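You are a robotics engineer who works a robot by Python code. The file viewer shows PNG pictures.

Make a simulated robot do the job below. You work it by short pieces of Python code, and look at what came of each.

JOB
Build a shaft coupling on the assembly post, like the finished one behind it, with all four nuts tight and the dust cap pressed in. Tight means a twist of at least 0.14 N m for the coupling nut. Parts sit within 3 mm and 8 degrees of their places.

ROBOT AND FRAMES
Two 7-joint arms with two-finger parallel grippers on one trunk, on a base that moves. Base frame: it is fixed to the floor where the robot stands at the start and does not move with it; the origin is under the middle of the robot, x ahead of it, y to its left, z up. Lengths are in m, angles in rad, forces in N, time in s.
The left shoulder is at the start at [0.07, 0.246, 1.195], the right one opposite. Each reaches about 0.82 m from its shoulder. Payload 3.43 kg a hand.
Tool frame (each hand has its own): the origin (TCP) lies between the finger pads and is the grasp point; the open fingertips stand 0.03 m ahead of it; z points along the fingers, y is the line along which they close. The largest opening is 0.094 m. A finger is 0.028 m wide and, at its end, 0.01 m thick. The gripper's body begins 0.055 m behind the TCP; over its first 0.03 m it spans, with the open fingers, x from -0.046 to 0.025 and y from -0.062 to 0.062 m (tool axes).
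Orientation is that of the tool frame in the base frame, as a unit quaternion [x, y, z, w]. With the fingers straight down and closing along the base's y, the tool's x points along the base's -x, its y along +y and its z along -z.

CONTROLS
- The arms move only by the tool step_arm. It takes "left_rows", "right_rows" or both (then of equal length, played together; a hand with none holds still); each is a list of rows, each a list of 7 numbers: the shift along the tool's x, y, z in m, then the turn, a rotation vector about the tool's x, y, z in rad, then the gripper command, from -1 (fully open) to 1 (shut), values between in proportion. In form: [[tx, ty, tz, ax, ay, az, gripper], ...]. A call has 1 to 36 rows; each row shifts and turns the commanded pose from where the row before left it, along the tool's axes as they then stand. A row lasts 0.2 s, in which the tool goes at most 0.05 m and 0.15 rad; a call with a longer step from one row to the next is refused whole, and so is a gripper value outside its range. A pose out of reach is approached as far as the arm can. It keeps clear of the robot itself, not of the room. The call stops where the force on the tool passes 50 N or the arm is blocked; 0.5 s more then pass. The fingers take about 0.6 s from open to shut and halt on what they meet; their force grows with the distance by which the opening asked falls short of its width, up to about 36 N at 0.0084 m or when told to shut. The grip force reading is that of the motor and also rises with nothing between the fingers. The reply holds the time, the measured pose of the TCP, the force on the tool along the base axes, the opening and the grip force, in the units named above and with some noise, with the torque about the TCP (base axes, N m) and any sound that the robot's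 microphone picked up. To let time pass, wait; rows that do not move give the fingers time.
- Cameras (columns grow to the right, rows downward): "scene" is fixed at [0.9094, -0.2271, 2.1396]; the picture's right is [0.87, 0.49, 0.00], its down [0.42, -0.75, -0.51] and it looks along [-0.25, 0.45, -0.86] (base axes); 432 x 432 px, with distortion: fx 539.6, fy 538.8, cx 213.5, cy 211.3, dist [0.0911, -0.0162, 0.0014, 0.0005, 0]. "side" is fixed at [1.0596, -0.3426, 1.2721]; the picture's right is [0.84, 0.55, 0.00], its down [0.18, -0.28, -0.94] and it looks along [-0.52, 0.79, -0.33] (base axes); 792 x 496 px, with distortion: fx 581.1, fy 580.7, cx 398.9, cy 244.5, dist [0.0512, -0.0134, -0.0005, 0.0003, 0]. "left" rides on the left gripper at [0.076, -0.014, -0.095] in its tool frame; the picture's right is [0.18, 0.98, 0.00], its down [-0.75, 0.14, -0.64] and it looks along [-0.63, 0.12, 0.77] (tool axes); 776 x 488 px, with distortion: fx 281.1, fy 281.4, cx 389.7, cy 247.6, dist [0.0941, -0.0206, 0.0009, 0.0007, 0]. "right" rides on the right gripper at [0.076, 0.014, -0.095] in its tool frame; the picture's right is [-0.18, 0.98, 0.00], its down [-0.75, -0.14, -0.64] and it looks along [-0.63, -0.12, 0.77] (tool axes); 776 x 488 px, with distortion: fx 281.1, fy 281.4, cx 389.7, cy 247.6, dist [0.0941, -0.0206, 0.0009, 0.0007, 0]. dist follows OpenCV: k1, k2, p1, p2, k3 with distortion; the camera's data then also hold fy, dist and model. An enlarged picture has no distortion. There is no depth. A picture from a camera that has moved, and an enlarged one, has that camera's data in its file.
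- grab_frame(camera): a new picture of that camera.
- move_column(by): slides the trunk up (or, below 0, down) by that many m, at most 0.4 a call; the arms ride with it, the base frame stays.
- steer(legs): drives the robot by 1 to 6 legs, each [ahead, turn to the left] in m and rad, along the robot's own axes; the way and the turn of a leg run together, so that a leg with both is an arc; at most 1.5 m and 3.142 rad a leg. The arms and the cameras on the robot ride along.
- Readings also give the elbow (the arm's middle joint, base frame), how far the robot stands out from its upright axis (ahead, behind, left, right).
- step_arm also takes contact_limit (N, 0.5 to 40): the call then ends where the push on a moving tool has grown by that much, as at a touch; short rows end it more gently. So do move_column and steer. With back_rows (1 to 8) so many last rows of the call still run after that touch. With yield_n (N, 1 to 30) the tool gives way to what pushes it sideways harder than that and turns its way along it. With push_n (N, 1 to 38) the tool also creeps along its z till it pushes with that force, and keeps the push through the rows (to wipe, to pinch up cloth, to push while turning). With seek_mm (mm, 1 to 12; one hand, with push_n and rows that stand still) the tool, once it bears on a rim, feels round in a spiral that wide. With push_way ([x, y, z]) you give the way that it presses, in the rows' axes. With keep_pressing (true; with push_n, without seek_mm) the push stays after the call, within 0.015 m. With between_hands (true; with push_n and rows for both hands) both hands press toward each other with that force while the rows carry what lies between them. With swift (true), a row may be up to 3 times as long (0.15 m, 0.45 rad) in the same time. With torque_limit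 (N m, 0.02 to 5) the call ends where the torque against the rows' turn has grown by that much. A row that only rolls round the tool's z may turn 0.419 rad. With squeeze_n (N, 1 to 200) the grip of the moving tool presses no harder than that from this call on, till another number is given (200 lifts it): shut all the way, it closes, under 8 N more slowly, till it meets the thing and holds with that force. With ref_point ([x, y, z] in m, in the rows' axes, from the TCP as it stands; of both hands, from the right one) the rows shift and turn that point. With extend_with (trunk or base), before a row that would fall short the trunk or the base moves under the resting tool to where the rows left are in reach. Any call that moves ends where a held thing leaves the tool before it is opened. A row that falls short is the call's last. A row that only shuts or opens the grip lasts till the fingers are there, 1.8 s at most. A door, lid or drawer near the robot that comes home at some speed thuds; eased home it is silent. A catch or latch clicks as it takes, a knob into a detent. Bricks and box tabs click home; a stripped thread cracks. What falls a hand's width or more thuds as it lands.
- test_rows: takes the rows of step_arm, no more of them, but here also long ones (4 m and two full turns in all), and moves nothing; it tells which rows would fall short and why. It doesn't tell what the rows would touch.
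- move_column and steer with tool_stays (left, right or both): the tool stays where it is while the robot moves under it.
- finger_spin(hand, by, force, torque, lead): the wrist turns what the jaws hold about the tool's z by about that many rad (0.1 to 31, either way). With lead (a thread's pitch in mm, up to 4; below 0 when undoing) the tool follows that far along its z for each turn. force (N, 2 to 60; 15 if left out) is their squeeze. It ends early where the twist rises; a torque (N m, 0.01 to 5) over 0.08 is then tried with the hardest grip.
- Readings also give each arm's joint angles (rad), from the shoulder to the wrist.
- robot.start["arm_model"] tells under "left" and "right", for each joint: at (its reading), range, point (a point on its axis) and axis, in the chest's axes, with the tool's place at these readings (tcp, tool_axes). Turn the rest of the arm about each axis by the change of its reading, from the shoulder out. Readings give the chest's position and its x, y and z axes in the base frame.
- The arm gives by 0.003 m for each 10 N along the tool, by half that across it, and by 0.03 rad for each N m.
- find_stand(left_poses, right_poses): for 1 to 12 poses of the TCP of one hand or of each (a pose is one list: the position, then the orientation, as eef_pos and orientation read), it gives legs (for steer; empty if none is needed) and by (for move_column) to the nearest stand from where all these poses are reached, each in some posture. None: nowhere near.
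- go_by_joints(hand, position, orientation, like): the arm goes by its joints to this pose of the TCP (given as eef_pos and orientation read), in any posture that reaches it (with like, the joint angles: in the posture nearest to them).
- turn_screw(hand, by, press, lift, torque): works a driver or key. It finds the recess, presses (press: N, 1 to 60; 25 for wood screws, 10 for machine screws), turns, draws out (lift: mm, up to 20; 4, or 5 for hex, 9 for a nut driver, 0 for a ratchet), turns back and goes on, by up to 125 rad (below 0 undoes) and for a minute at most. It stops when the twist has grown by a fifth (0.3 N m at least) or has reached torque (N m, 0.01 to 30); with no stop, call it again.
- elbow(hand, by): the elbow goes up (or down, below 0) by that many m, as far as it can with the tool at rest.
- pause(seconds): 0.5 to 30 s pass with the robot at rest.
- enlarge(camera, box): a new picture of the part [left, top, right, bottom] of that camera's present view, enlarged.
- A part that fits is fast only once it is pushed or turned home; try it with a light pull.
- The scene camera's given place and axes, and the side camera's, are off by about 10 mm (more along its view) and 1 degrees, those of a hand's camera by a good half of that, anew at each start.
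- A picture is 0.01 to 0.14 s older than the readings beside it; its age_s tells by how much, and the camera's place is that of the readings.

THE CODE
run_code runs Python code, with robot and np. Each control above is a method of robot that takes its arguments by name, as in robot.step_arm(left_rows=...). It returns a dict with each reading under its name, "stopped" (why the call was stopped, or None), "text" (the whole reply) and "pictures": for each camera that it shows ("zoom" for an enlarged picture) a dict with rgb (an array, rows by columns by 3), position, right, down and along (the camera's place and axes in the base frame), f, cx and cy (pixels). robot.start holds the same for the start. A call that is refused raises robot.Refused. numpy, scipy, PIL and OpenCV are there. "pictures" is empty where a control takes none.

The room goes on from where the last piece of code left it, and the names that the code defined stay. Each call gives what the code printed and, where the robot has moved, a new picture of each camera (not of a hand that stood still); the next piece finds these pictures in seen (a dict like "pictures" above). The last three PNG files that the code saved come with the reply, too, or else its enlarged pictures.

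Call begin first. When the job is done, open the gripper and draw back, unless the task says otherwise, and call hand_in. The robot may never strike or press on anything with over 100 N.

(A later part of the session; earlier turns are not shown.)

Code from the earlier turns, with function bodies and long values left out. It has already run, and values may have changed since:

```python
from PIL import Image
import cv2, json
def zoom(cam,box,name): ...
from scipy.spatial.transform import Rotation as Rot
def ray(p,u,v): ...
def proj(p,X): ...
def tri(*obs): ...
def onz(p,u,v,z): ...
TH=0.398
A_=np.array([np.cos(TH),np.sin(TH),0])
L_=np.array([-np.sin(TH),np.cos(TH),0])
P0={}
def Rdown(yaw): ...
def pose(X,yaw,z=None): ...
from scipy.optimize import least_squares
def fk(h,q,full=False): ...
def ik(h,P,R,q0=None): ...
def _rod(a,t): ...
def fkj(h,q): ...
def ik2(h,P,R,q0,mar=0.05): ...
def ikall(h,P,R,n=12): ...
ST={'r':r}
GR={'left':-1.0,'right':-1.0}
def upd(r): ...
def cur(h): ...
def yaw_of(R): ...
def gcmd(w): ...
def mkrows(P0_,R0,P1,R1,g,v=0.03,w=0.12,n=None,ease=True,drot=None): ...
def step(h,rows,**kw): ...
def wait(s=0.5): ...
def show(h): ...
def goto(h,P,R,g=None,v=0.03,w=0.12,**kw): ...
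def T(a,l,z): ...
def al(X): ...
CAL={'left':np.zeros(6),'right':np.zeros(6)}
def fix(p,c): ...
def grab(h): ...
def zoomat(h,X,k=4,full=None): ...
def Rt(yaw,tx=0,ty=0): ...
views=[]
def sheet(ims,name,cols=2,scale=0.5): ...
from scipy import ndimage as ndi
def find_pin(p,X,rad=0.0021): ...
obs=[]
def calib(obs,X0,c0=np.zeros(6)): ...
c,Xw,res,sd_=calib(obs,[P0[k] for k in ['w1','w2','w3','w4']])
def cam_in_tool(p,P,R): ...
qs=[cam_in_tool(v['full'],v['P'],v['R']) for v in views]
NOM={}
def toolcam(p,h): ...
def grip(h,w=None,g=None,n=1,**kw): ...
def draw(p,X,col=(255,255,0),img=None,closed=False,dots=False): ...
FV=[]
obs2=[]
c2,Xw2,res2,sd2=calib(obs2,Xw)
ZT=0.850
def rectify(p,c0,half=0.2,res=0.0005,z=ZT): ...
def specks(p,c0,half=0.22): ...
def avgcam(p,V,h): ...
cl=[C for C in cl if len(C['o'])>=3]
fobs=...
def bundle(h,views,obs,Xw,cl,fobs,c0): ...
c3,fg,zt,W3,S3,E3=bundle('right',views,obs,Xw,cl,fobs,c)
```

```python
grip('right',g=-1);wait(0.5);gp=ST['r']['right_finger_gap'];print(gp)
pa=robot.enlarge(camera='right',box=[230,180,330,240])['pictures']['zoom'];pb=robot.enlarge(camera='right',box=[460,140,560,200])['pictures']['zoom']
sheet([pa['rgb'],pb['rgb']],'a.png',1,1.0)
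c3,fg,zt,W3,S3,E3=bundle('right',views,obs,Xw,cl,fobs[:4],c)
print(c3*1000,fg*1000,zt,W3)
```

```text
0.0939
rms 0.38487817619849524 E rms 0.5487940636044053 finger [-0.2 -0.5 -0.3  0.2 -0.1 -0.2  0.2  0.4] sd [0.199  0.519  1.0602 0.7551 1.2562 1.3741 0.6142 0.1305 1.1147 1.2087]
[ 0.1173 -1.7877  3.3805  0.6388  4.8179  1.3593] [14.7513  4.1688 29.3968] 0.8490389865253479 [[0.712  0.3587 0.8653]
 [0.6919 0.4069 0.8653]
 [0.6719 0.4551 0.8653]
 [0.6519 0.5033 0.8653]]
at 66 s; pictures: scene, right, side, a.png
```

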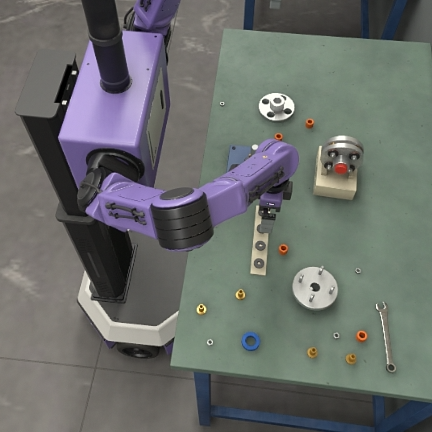

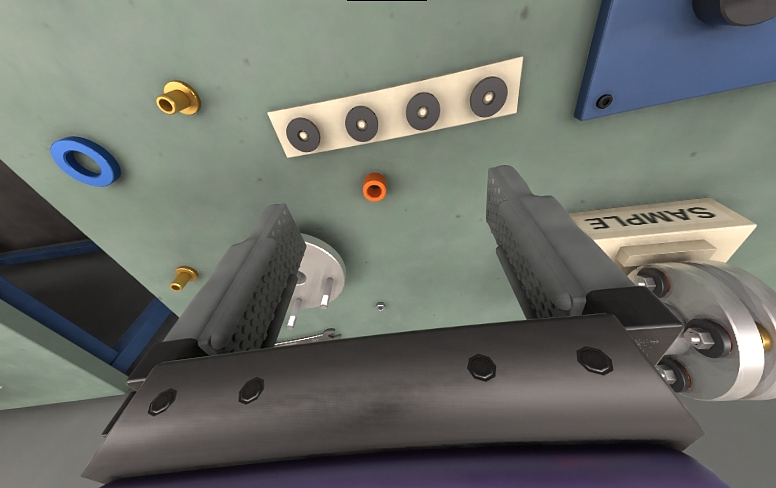

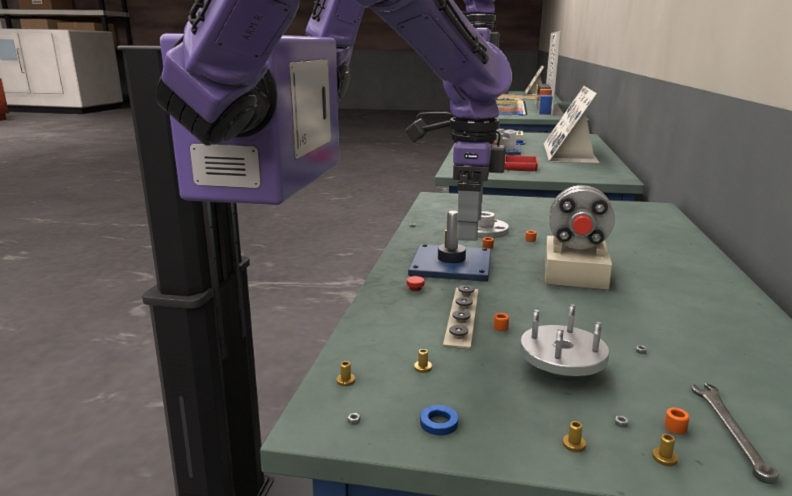

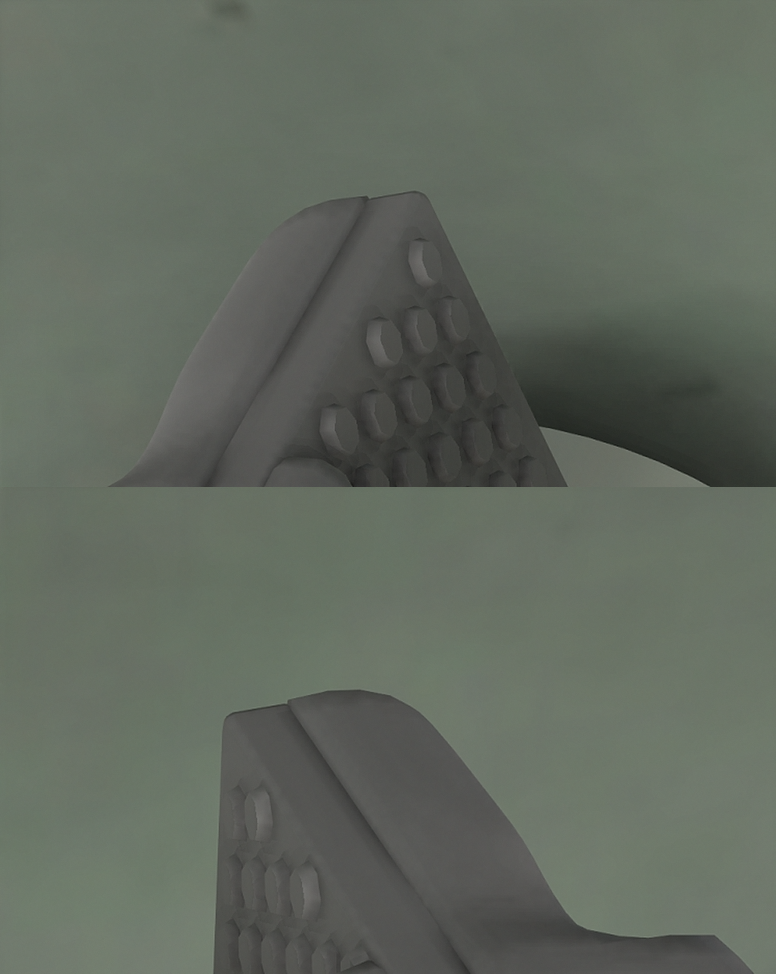

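```python
fobsR=fobs[:4]+[(pa,gp,-1,368,196),(pb,gp,1,288,699-487)]
c3,fg,zt,W3,S3,E3=bundle('right',views,obs,Xw,cl,fobsR,c3)
print(c3*1000,fg*1000,zt,W3)
CAL['right']=c3;ZT=0.8495
# commanded-pose bookkeeping
CMD={}
def sync(h):
    CMD[h]=cur(h)
def moveto(h,P,R=None,g=None,v=0.03,w=0.13,n=None,**kw):
    if g is None:g=GR[h]
    P0_,R0=CMD[h]
    if R is None:R=R0
    if not isinstance(R,Rot):R=Rdown(R)
    P=np.array(P,float)
    r=step(h,mkrows(P0_,R0,P,R,g,v,w,n=n),**kw)
    if r['stopped']: sync(h)
    else: CMD[h]=(P,R)
    return r
def err(h):
    P,R=cur(h);print('err mm',((P-CMD[h][0])*1000).round(1),'rot mrad',((R*CMD[h][1].inv()).as_rotvec()*1000).round(0))
sync('right')
HL=P0['hubL']
for P,y in [(T(0.90,-0.0,1.0),TH),(T(0.92,0.0,0.98),TH-0.8),(T(0.93,-0.0,0.98),TH-1.57)]:
    moveto('right',P,y);wait(0.7);err('right')
    f=grab('right');z=zoomat('right',HL+[0,0,0.01],2.2,f);views.append(dict(full=f,z=[z],P=cur('right')[0],R=cur('right')[1]))
for V,n in zip(views[-3:],'abc'):Image.fromarray(V['z'][0]['rgb']).save(n+'.png')
```

```text
rms 0.38466011678687956 E rms 0.5520494205373957 finger [ 0.1 -0.4 -0.2  0.  -0.  -0.1  0.4  0.4 -0.4 -0.1 -0.2  0.2] sd [0.1737 0.5182 1.0482 0.7558 0.9569 0.9077 0.5924 0.1041 1.045  1.1983]
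[ 0.1572 -1.7853  3.4228  0.6351  4.4365  1.7979] [14.6841  4.1827 29.5015] 0.8490853529633531 [[0.7119 0.3587 0.8653]
 [0.6919 0.4069 0.8654]
 [0.672  0.4551 0.8653]
 [0.652  0.5033 0.8654]]
err mm [0.2 1.1 0.1] rot mrad [ 6. -1.  7.]
err mm [ 0.1 -0.1  1.7] rot mrad [ 2. -0.  5.]
err mm [ 0.5  1.3 -0.1] rot mrad [2. 3. 5.]
at 75 s; pictures: scene, right, side, a.png, b.png, c.png
```

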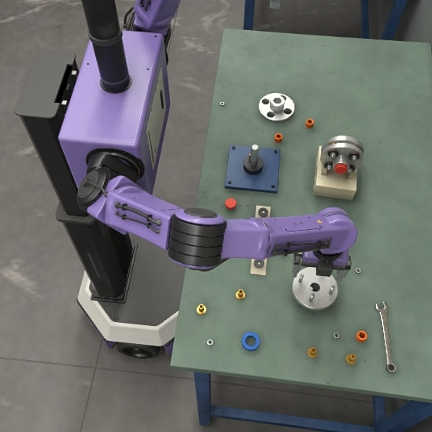

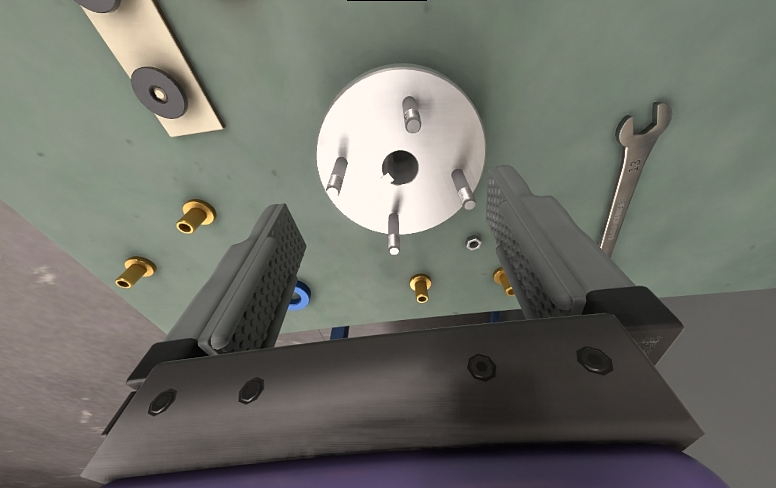

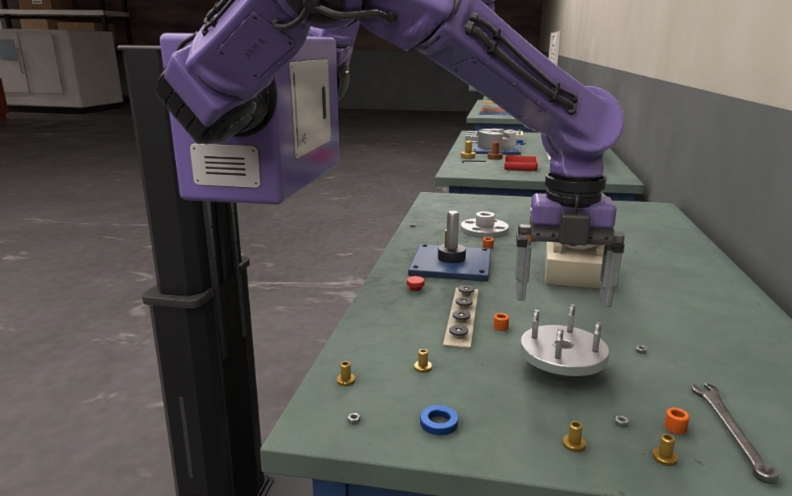

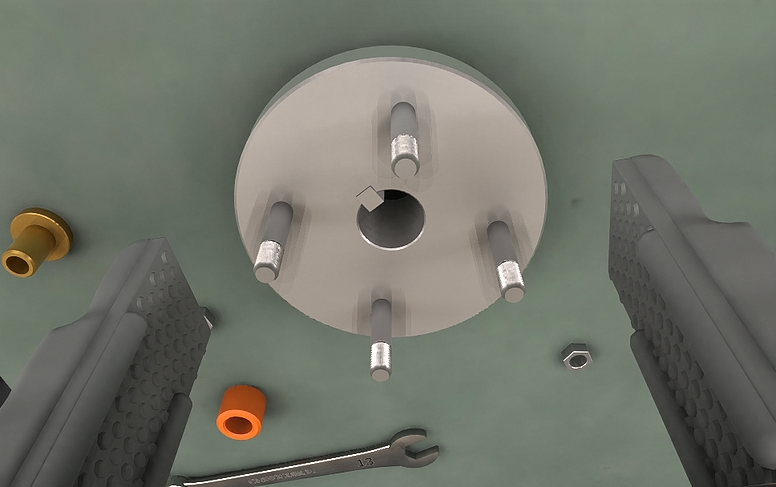

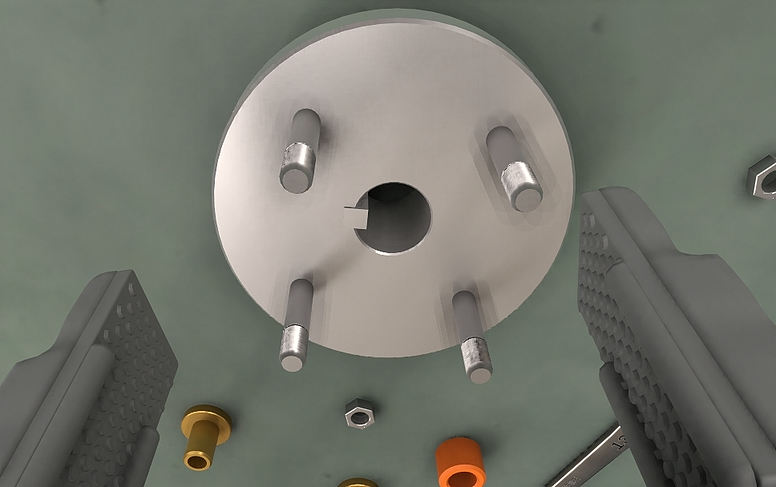

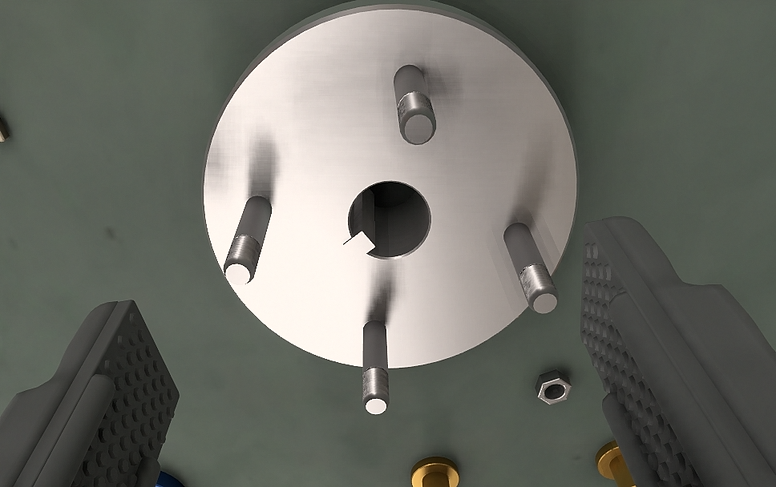

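```python
z=zoomat('right',HL,6);Image.fromarray(z['rgb']).save('a.png')
zoom('side',[545,330,585,356],'b.png')
V=views[-3:];Z=[fix(avgcam(v['z'][0],v,'right'),'right') for v in V]
st=[[(405,168),(294,181),(238,273)],[(265,274),(291,363),(376,406)],[(380,375),(481,375),(544,303)],[(514,294),(529,199),(419,129)]]
SL=[]
for s in st:
    X,e=tri(*[(Z[i],*s[i]) for i in range(3)]);SL.append(X);print(X,e*1000)
SL=np.array(SL);cH=SL.mean(0);print(cH,np.linalg.norm(SL-cH,axis=1),np.arctan2(*(SL-cH)[:,1::-1].T))
X,e=tri((Z[0],391,219),(Z[1],393,218.5),(Z[2],389.5,219.5));print('bore',X,e)
for i,pp in enumerate([[(234,195),(548,195),(357,219),(426,219)],[(212,190),(576,190),(355,218),(432,218)],[(203,190),(578,190),(348,219),(431,219)]]):
    print([np.linalg.norm(onz(Z[i],*p,X[2])-X).round(4) for p in pp])
for p in [(346,207),(368,209),(367,229),(344,227)]:
    d=onz(Z[1],*p,X[2])-X;print(d*1000,np.linalg.norm(d),np.arctan2(d[1],d[0]))
```

```text
[0.8275 0.3532 0.9283] [0.4315 0.6    0.2935]
[0.871  0.3188 0.9286] [0.6986 0.4873 0.348 ]
[0.9055 0.3626 0.9287] [0.5119 0.3921 0.1386]
[0.8622 0.3971 0.9282] [0.59   0.2917 0.3443]
[0.8666 0.3579 0.9285] [0.0393 0.0394 0.0392 0.0394] [-3.0217 -1.4578  0.1183  1.6813]
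bore [0.8667 0.358  0.8873] [0.0006 0.0005 0.0001]
[np.float64(0.056), np.float64(0.057), np.float64(0.012), np.float64(0.0131)]
[np.float64(0.0565), np.float64(0.0567), np.float64(0.012), np.float64(0.0123)]
[np.float64(0.0558), np.float64(0.0563), np.float64(0.0125), np.float64(0.0127)]
[-10.9901 -10.508    0.    ] 0.015205210942394177 -2.378616339540607
[-6.6366 -5.1381  0.    ] 0.008393138662922418 -2.4827853768726733
[-1.0327 -9.1658  0.    ] 0.009223793310730815 -1.6829974149467866
[ -5.6731 -14.9119   0.    ] 0.01595456977380414 -1.9343295763420338
at 75 s; pictures: a.png, b.png
```

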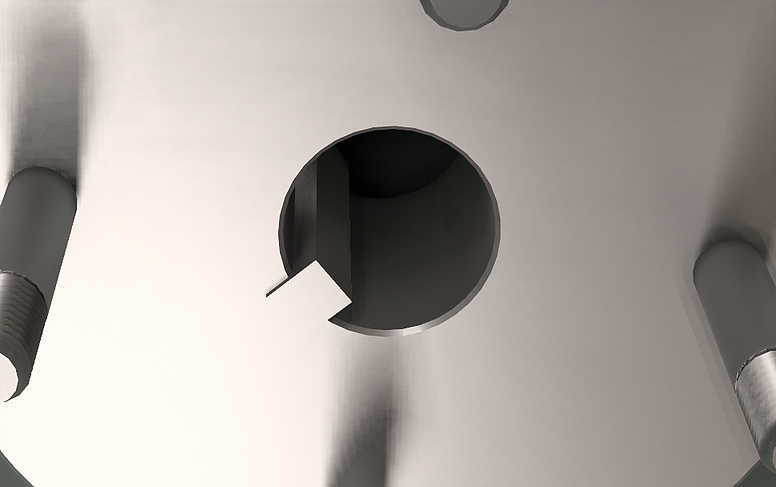

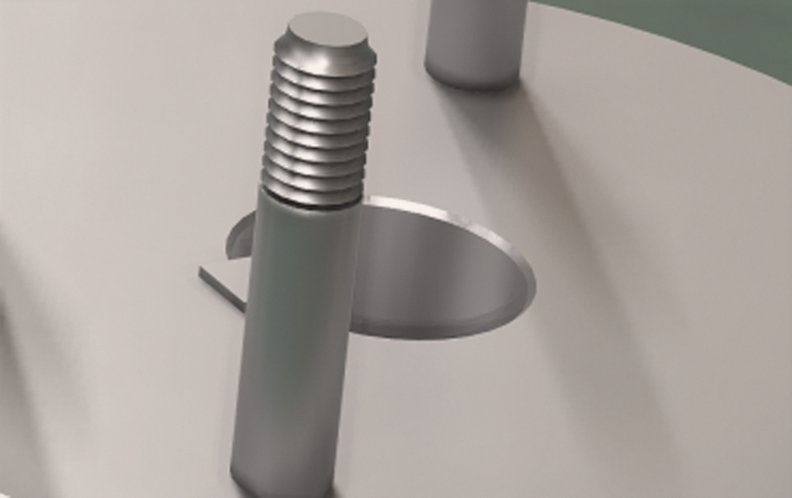

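```python
PT=P0['posttop']
moveto('right',T(0.90,0.05,1.04),TH-1.0)
PV=[]
for P,y in [(T(0.77,0.33,1.01),TH),(T(0.76,0.34,1.01),TH+0.65),(T(0.76,0.35,1.01),TH-1.3)]:
    moveto('right',P,y);wait(0.7);err('right')
    f=grab('right');z=zoomat('right',PT-[0,0,0.04],2.2,f);PV.append(dict(full=f,z=[z],P=cur('right')[0],R=cur('right')[1]))
for V,n in zip(PV,'abc'):Image.fromarray(V['z'][0]['rgb']).save(n+'.png')
show('right')
```

```text
err mm [-0.7 -0.3  0.7] rot mrad [-0.  2.  1.]
err mm [0.4 0.6 0.9] rot mrad [-3.  1.  2.]
err mm [ 0.1 -0.1  1.3] rot mrad [-4.  2.  6.]
right [0.565  0.6171 1.0113] yaw -0.896 tilt [-0.002 -0.004] F [-0.27, 0.07, 0.12] T [-0.01, -0.01, 0.0] gap 0.0939 gf 0.1 q [2.299, -0.122, 1.007, 1.721, 2.04, 1.147, -0.791]
at 88 s; pictures: scene, right, side, a.png, b.png, c.png
```

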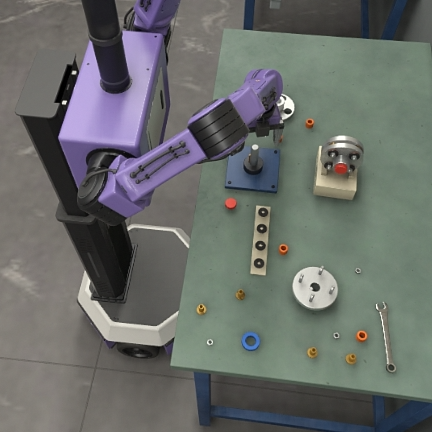

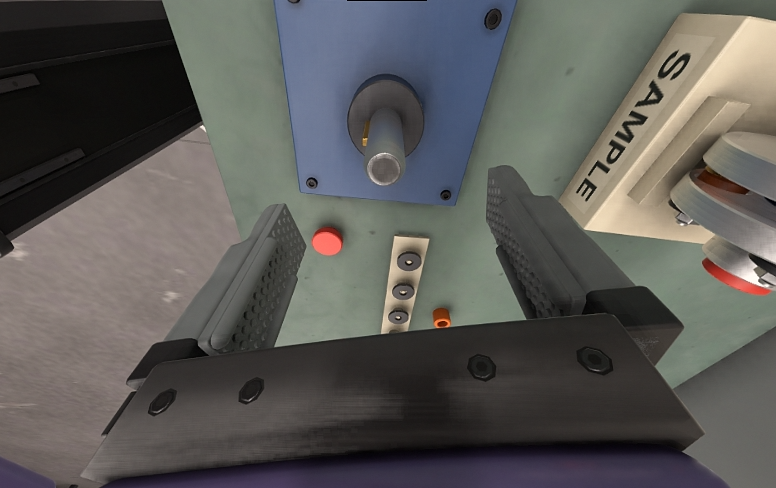

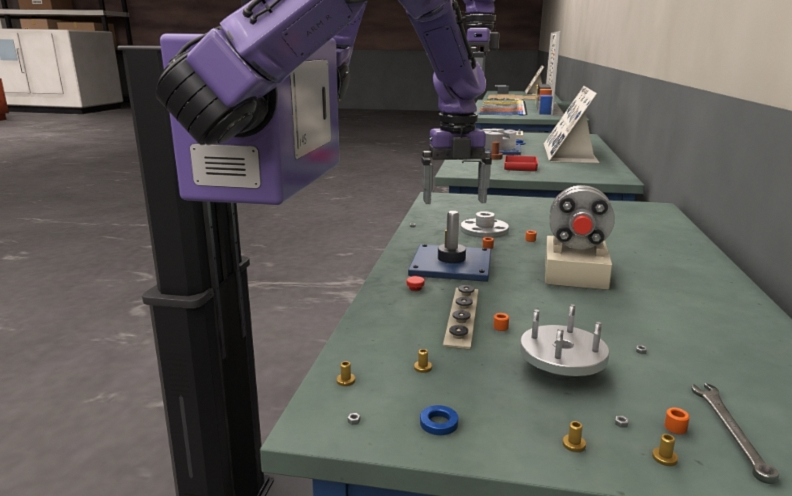

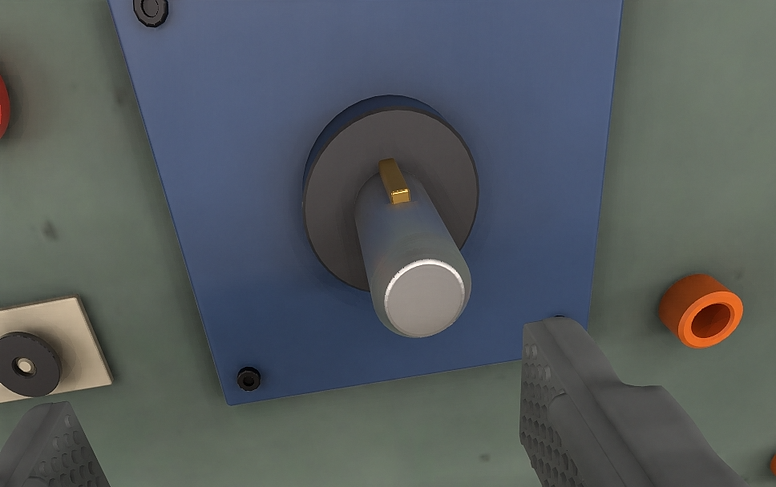

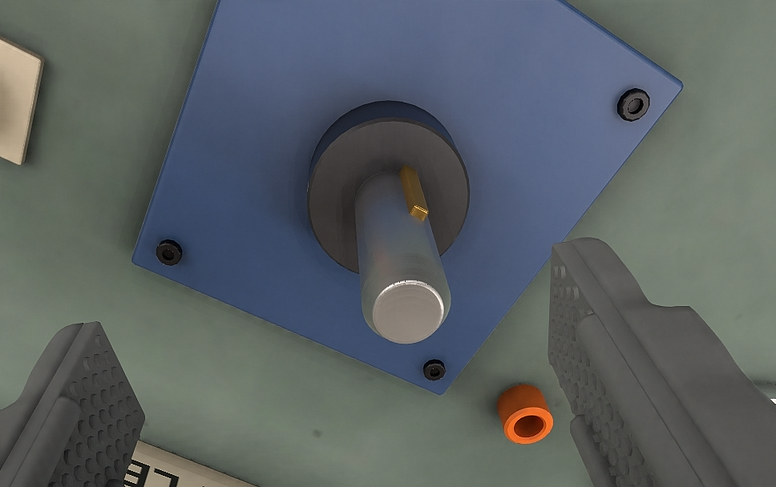

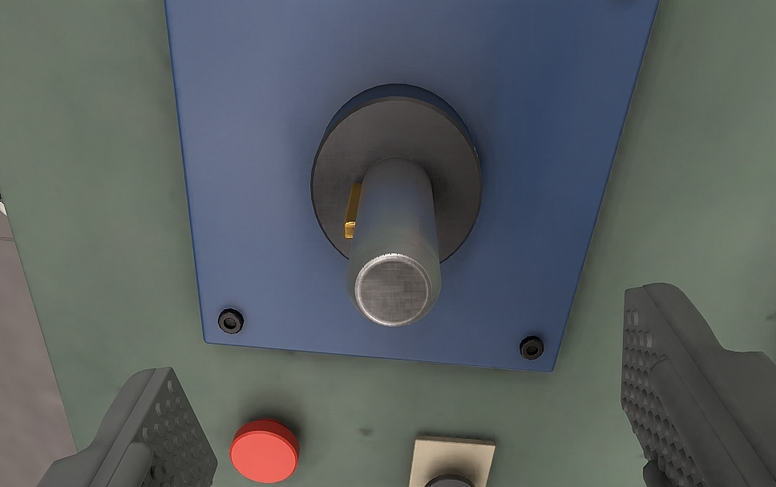

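```python
Z=[fix(avgcam(v['z'][0],v,'right'),'right') for v in PV]
Xp,e=tri((Z[0],424.5,300),(Z[1],408.5,313.5),(Z[2],392.5,290.5));print('post top',Xp,e*1000,al(Xp))
Xk,e=tri((Z[0],401,197),(Z[1],420,213),(Z[2],349.5,234));print('key top',Xk,e*1000,Xk-Xp,np.arctan2(*(Xk-Xp)[1::-1]))
Xs,e=tri((Z[0],249,379),(Z[1],168,254));print('screw',Xs,e*1000,al(Xs))
def circ(C,r,n=72,N=None,ang=None):
    t=np.linspace(0,2*np.pi,n,endpoint=False) if ang is None else np.asarray(ang)
    if N is None: e1,e2=np.eye(3)[:2]
    else:
        N=np.array(N,float);N/=np.linalg.norm(N);e1=np.cross([0,1,0],N);e1/=np.linalg.norm(e1);e2=np.cross(N,e1)
    return np.array(C)+r*(np.cos(t)[:,None]*e1+np.sin(t)[:,None]*e2)
def fitpts(obsl,C0,r0,fixz=False,fixr=False):
    # obsl: list of (pic,[(u,v),...]) on one level circle
    def un(x):return np.array([x[0],x[1],C0[2] if fixz else x[2]]),(r0 if fixr else x[3])
    def f(x):
        C,r=un(x);return np.array([np.linalg.norm(onz(p,u,v,C[2])-C)-r for p,uv in obsl for u,v in uv])*1000
    s=least_squares(f,np.r_[C0,r0],x_scale=0.001);C,r=un(s.x);return C,r,np.abs(s.fun).max()
print('collar',fitpts([(Z[0],[(400,108),(478,190),(305,205),(340,280),(470,228)]),(Z[1],[(385,119),(469,190),(308,195),(340,262),(455,240)]),(Z[2],[(395,97),(481,180),(312,185),(335,252),(460,245)])],np.r_[Xp[:2],0.884],0.028))
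# post radius from silhouette
def line_dist(p,u,v,C):
    o,d=ray(p,u,v);n=np.cross(d,[0,0,1]);n/=np.linalg.norm(n);return (C-o)@n
print([round(line_dist(Z[i],*uv,Xp)*1000,2) for i,uv in [(0,(365,265)),(0,(455,243)),(1,(358,260)),(1,(441,255)),(2,(352,250)),(2,(438,240))]])
```

```text
post top [0.5574 0.627  0.9582] [0.0775 0.125  0.1732] [0.7569 0.362  0.9582]
key top [0.5456 0.6217 0.9226] [0.4311 0.3209 0.5928] [-0.0119 -0.0054 -0.0357] -2.7167582113410096
screw [0.64   0.5938 0.8632] [0.3622 0.3622] [0.8201 0.2993 0.8632]
collar (array([0.5574, 0.6269, 0.8855]), np.float64(0.02751179031488429), np.float64(0.823919775010274))
[np.float64(-11.5), np.float64(11.67), np.float64(-11.94), np.float64(11.89), np.float64(-11.03), np.float64(11.92)]
at 88 s; pictures: none, as the robot has not moved
```

```python
POST=np.array([0.5574,0.6270,0.9582])
moveto('right',T(0.76,0.30,1.06),TH-0.6)
moveto('right',T(0.88,-0.14,1.06),TH)
wait(0.5);sync('left')
moveto('left',T(0.77,0.36,1.10),TH)
moveto('left',T(0.79,0.19,1.04),TH)
viewsL=[]
plan=[(T(0.80,0.18,0.96),Rt(TH)),(T(0.79,0.18,0.96),Rt(TH-0.9)),(T(0.79,0.18,0.97),Rt(TH-1.7)),(T(0.79,0.18,0.97),Rt(TH-1.57,0,-0.35)),(T(0.79,0.18,0.97),Rt(TH,0,0.3)),(T(0.79,0.18,0.97),Rt(TH,0.3,0)),(T(0.79,0.17,0.96),Rt(TH+0.9)),(T(0.79,0.17,0.97),Rt(TH+1.6)),(T(0.79,0.17,0.96),Rt(TH+2.2)),(T(0.79,0.18,1.03),Rt(TH+0.5))]
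for P,R in plan:
    r=moveto('left',P,R,w=0.14);wait(0.8);err('left')
    if r['stopped']:break
    f=grab('left');zs=[zoomat('left',W3[k],4,f) for k in range(4)]
    viewsL.append(dict(full=f,z=zs,P=cur('left')[0],R=cur('left')[1]))
show('left')
FL=[]
for w,box in [(0.02,[320,150,460,240]),(0.06,[280,140,500,280])]:
    grip('left',w);wait(0.5)
    FL.append((ST['r']['left_finger_gap'],robot.enlarge(camera='left',box=box)['pictures']['zoom']))
grip('left',g=-1);wait(0.5);gpl=ST['r']['left_finger_gap']
pal=robot.enlarge(camera='left',box=[225,150,325,210])['pictures']['zoom'];pbl=robot.enlarge(camera='left',box=[430,180,530,240])['pictures']['zoom']
Image.fromarray(FL[0][1]['rgb']).save('a.png');Image.fromarray(FL[1][1]['rgb']).save('b.png');sheet([pal['rgb'],pbl['rgb']],'c.png',1,1.0)
```

```text
err mm [-189.4  403.1  128.2] rot mrad [-0.  2.  1.]
err mm [-188.1  402.2  126.9] rot mrad [0. 0. 3.]
err mm [-189.3  402.   129.2] rot mrad [-0.  3.  2.]
err mm [-188.8  402.3  127.2] rot mrad [ 6.  4. -0.]
err mm [-189.3  402.8  127. ] rot mrad [1. 3. 1.]
err mm [-189.5  402.6  127.7] rot mrad [ 1. -0.  3.]
err mm [-190.7  402.5  126.8] rot mrad [-0. -3.  2.]
err mm [-189.3  402.6  127.1] rot mrad [ 1.  2. -4.]
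err mm [-189.8  402.3  126.6] rot mrad [ 2. -1. -3.]
err mm [-189.1  400.3  116.4] rot mrad [  2.  -4. 245.]
left [0.4694 0.8724 1.1464] yaw 1.143 tilt [0.003 0.002] F [-0.55, -0.47, 0.17] T [0.0, 0.0, 0.04] gap 0.0941 gf 0.1 q [2.965, -0.337, -0.559, 2.105, 0.789, -1.295, 0.374]
at 129 s; pictures: scene, right, left, side, a.png, b.png, c.png
```

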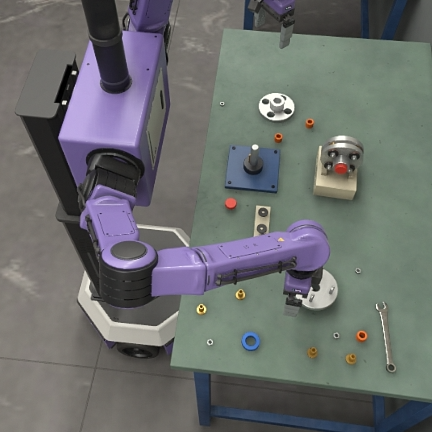

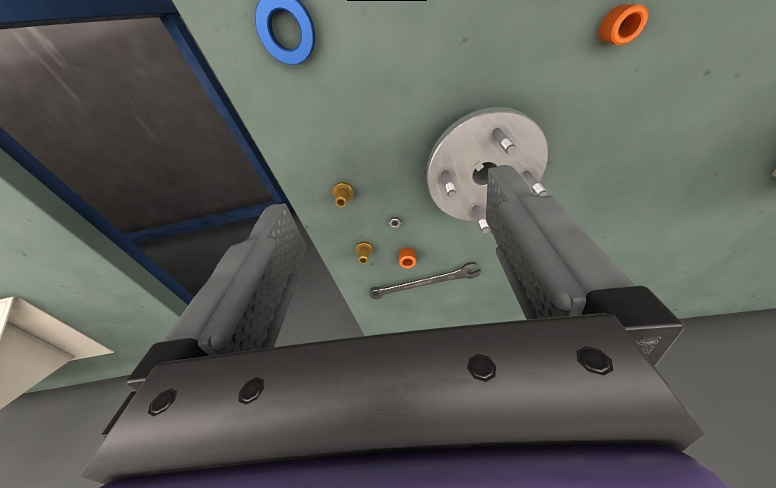

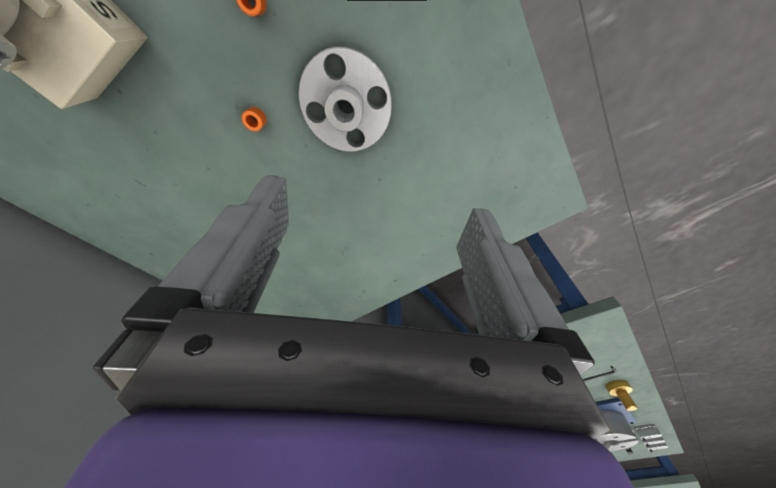

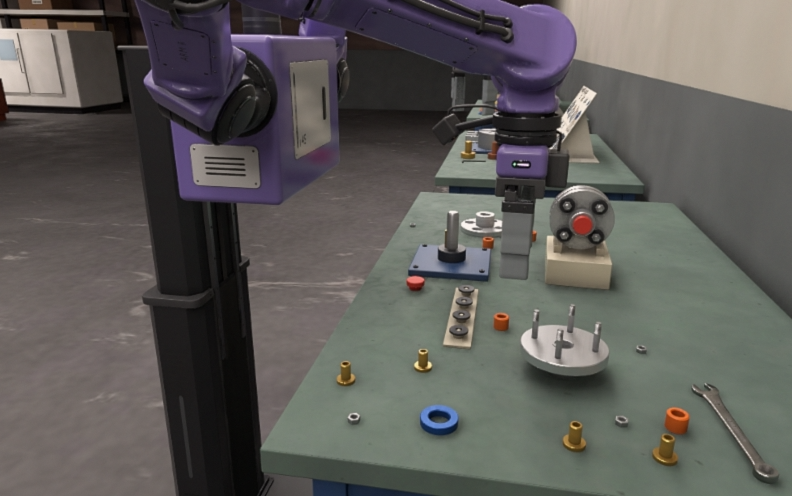

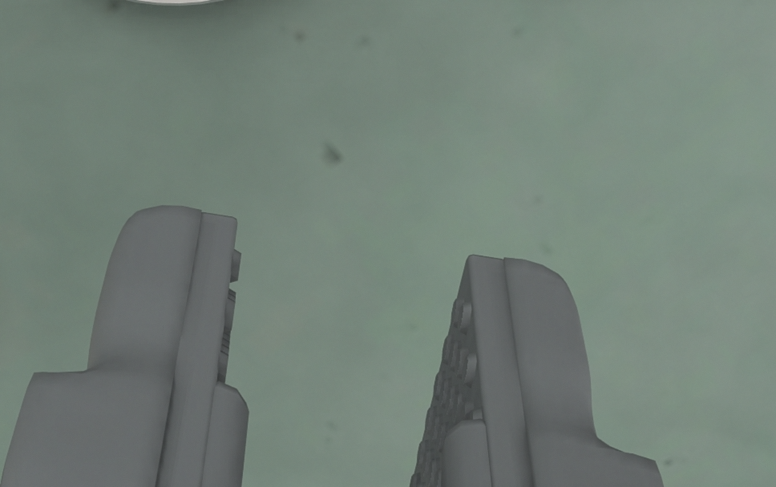

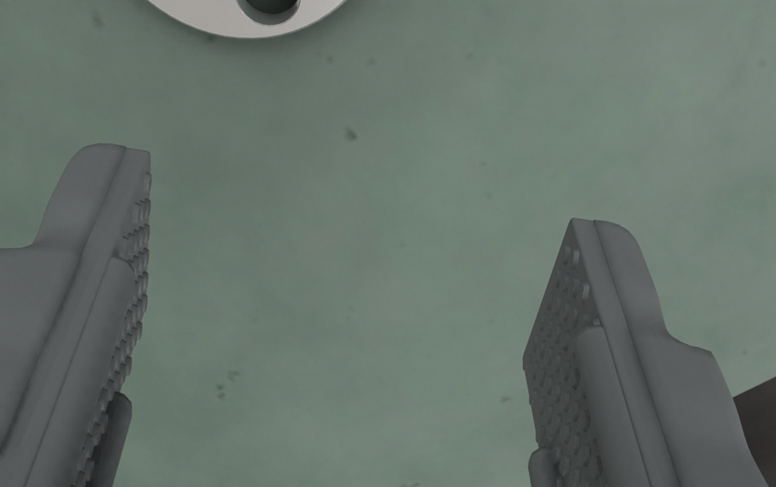

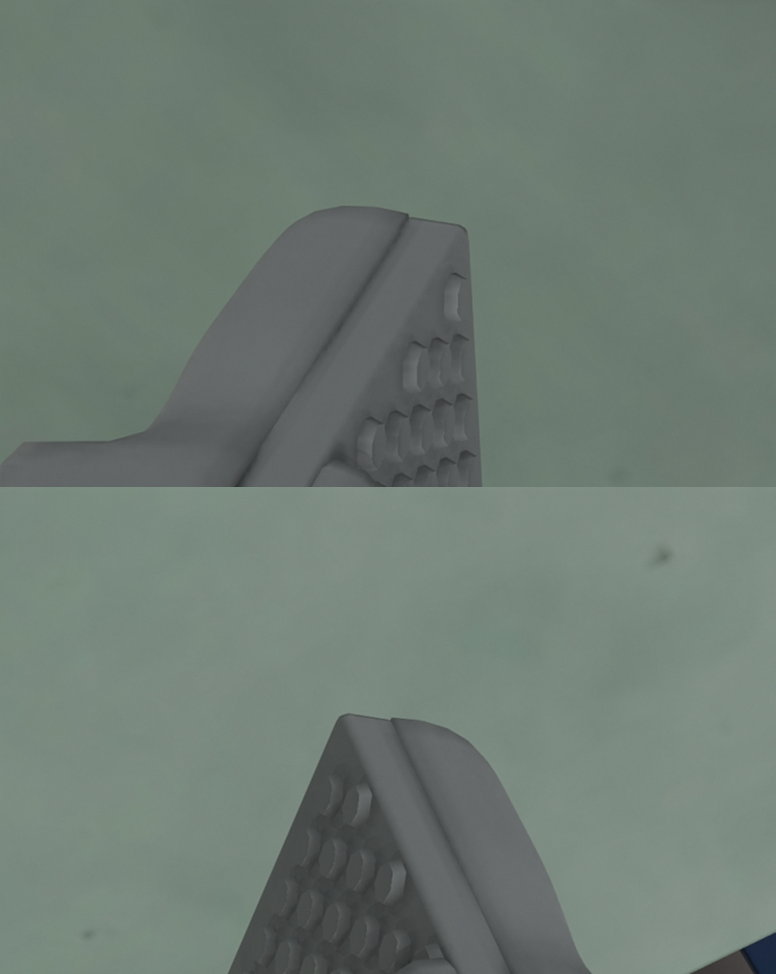

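```python
class Short(Exception):pass
def moveto(h,P,R=None,g=None,v=0.03,w=0.13,n=None,tol=0.005,**kw):
    if g is None:g=GR[h]
    P0_,R0=CMD[h]
    if R is None:R=R0
    if not isinstance(R,Rot):R=Rdown(R)
    P=np.array(P,float)
    r=step(h,mkrows(P0_,R0,P,R,g,v,w,n=n),**kw)
    if r['stopped']:
        sync(h)
        if not any(k in kw for k in ['contact_limit','torque_limit','push_n']): raise Short(r['stopped'])
    else:
        Pm,Rm=cur(h)
        if np.linalg.norm(Pm-P)>tol or (Rm*R.inv()).magnitude()>0.03:
            print(r['text']);sync(h);raise Short('off by %s'%(Pm-P))
        CMD[h]=(P,R)
    return r
def test(h,P,R):
    if not isinstance(R,Rot):R=Rdown(R)
    r=robot.test_rows(**{h+'_rows':mkrows(*CMD[h],np.array(P),R,GR[h],0.04,0.14)[:36]});print(r['text']);return r
sync('left')
test('left',T(0.77,0.36,1.10),TH)
test('left',T(0.80,0.60,1.02),TH)
def chestP(P):
    r=ST['r'];M=np.array(r['chest axes']);return M@(np.array(P)-np.array(r['chest position'])),M
def sols(h,P,R,n=20):
    if not isinstance(R,Rot):R=Rdown(R)
    p,M=chestP(P);return ikall(h,p,M@R.as_matrix(),n)
for q in sols('left',T(0.79,0.30,1.05),TH):print(q.round(2),fkj('left',q)[3][3].round(2))
```

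```text
left hand would fall short: row 1, 2, 3, 4, 5, 6, 7 (row 1: the arm would meet the robot's body; short by 0.011 m and 0.035 rad; another posture of the arm reaches the last pose; with extend_with the robot looks for a place from which the rows are in reach)
every row is in reach
[ 2.68  0.03  0.65  1.99 -0.14 -0.97  1.12] [0.22 0.24 0.25]
[ 2.33  0.36  0.97  1.99  1.81  1.3  -2.25] [0.28 0.33 0.18]
[ 1.25  0.45  2.    1.99 -0.72 -2.53  2.45] [ 0.33  0.35 -0.07]
at 129 s; pictures: scene, side
```

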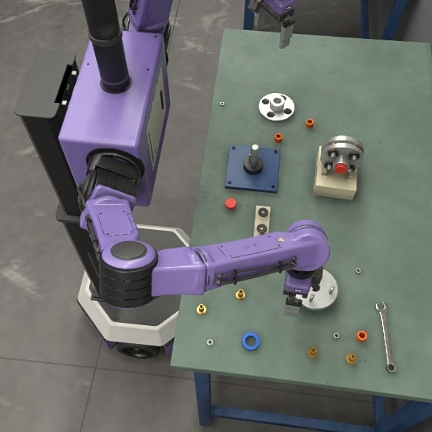

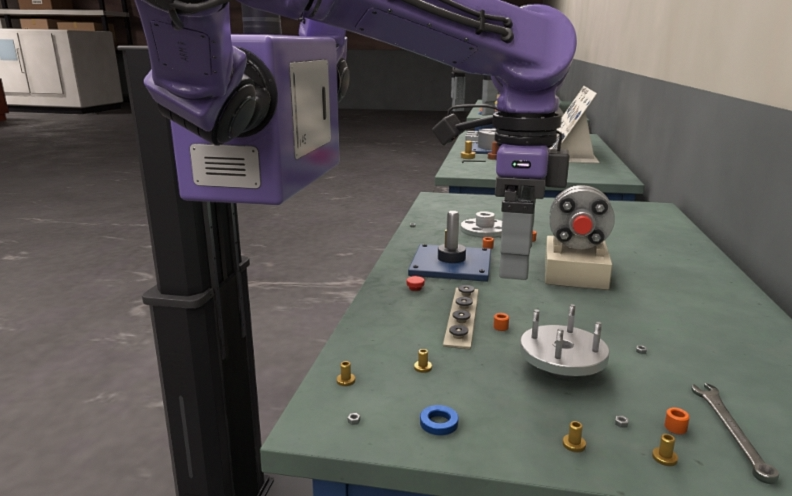

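```python
Pt=T(0.80,0.58,1.16)
p,M=chestP(Pt);q,e=ik2('left',p,M@Rdown(TH).as_matrix(),np.array([2.4,0.5,0.8,1.9,-0.9,-1.2,1.0]));print(q,e)
r=upd(robot.go_by_joints(hand='left',position=list(Pt),orientation=list(Rdown(TH).as_quat()),like=list(q)))
print(r['text']);wait(0.5);sync('left');show('left')
test('left',T(0.79,0.19,1.06),TH)
```

```text
[ 2.9045  1.1122  0.5288  2.0259 -0.425  -1.9444  1.2689] 2.8699749498906363e-05
time_s: 132.5
left_eef_pos: [0.5131, 0.8442, 1.1597]
left_orientation: [-0.198, 0.98, 0.0, -0.002]
left_force: [-0.7, 0.2, -0.5]
left_wrist_torque: [-0.01, 0.02, 0.0]
left_finger_gap: 0.0941
left_grip_force: 0.0
left_joint angles: [2.861, 1.143, 0.585, 2.026, -0.426, -1.986, 1.304]
left_elbow: [0.1866, 0.9016, 1.3221]
right_eef_pos: [0.8314, 0.2571, 1.0602]
right_orientation: [-0.16, 0.987, 0.0, 0.004]
right_force: [1.0, 0.5, 0.3]
right_wrist_torque: [0.01, 0.0, -0.02]
right_finger_gap: 0.0939
right_grip_force: 0.0
right_joint angles: [2.639, 0.951, 0.405, 1.868, 1.611, 1.496, -3.0]
right_elbow: [0.6101, 0.0195, 1.3386]
trunk travel left (down, up): [-0.775, 0.065]
robot x, y, heading: [0.2564, 0.3862, 0.396]
stands out: [0.523, 0.272, 0.581, 0.554]
chest position: [0.2595, 0.3878, 1.197]
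chest axes: [[0.9215, 0.3884, -0.0002], [-0.3884, 0.9215, 0.0], [0.0002, 0.0, 1.0]]
left [0.513  0.8442 1.1596] yaw 0.399 tilt [-0.004 -0.003] F [0.12, 0.31, -0.19] T [0.0, -0.01, 0.0] gap 0.0941 gf 0.1 q [2.861, 1.141, 0.585, 2.026, -0.424, -1.986, 1.304]
every row is in reach
at 133 s; pictures: scene, left, side
```

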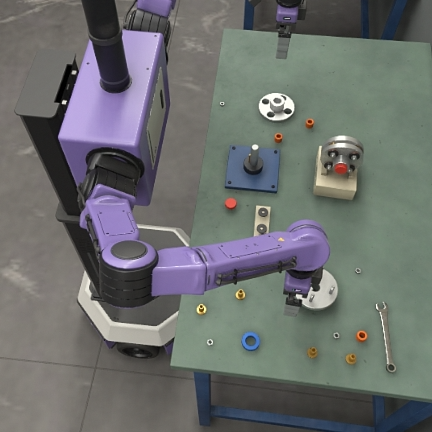

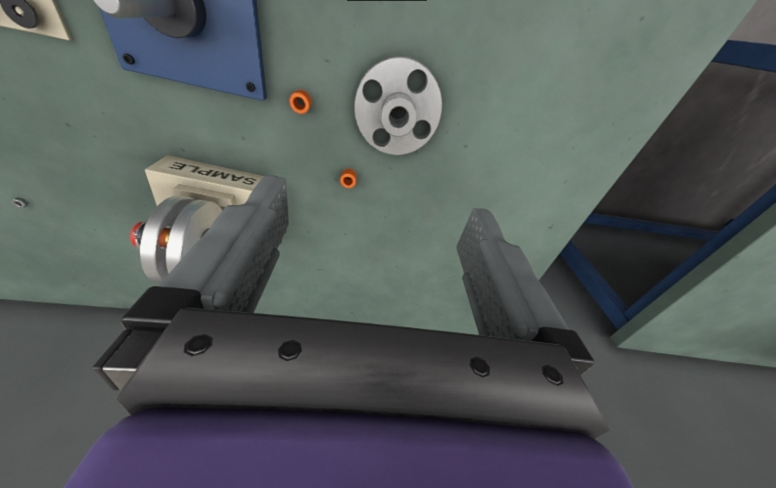

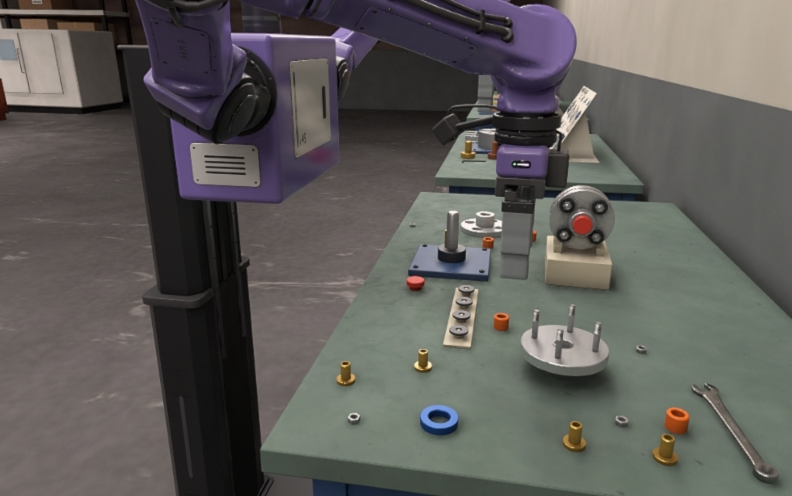

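```python
sync('right')
moveto('left',T(0.79,0.19,1.08),TH)
viewsL=[]
plan=[(T(0.80,0.18,0.96),Rt(TH)),(T(0.79,0.18,0.96),Rt(TH-0.9)),(T(0.79,0.18,0.97),Rt(TH-1.7)),(T(0.79,0.18,0.97),Rt(TH-1.57,0,-0.3)),(T(0.79,0.18,0.97),Rt(TH-2.6)),(T(0.79,0.18,0.97),Rt(TH,0,0.3)),(T(0.79,0.18,0.97),Rt(TH,0.3,0)),(T(0.79,0.17,0.96),Rt(TH+0.8)),(T(0.79,0.17,0.97),Rt(TH+1.5)),(T(0.79,0.18,1.03),Rt(TH+0.5))]
for P,R in plan:
    r=moveto('left',P,R,w=0.14);wait(0.8);err('left')
    f=grab('left');zs=[zoomat('left',W3[k],4,f) for k in range(4)]
    viewsL.append(dict(full=f,z=zs,P=cur('left')[0],R=cur('left')[1]))
show('left')
sheet([v['z'][2]['rgb'] for v in viewsL],'a.png',4,0.3)
```

```text
err mm [2.3 1.9 0.7] rot mrad [-1. -4. -1.]
err mm [1.1 0.8 0.1] rot mrad [ 0. -6.  3.]
err mm [ 0.5  0.7 -1.2] rot mrad [-1. -2.  1.]
err mm [0.8 0.3 0.5] rot mrad [ 7. -4. -4.]
err mm [0.8 1.7 0.3] rot mrad [-1. -3.  3.]
err mm [ 0.9  1.4 -0.1] rot mrad [ 4. -4. -2.]
err mm [0.3 0.8 1.5] rot mrad [ 1.  1. -3.]
err mm [1.2 0.2 0.7] rot mrad [-3. -7. -4.]
err mm [0.9 1.3 0.9] rot mrad [ 2. -4. -6.]
err mm [-0.1  0.9  0.8] rot mrad [ 1. -6.  2.]
left [0.6584 0.473  1.0308] yaw 0.900 tilt [0.006 0.001] F [-0.02, -0.15, -0.11] T [0.01, 0.0, -0.02] gap 0.0941 gf 0.1 q [2.258, -0.038, 1.026, 1.676, -0.499, -1.246, 2.164]
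at 168 s; pictures: scene, left, side, a.png
```

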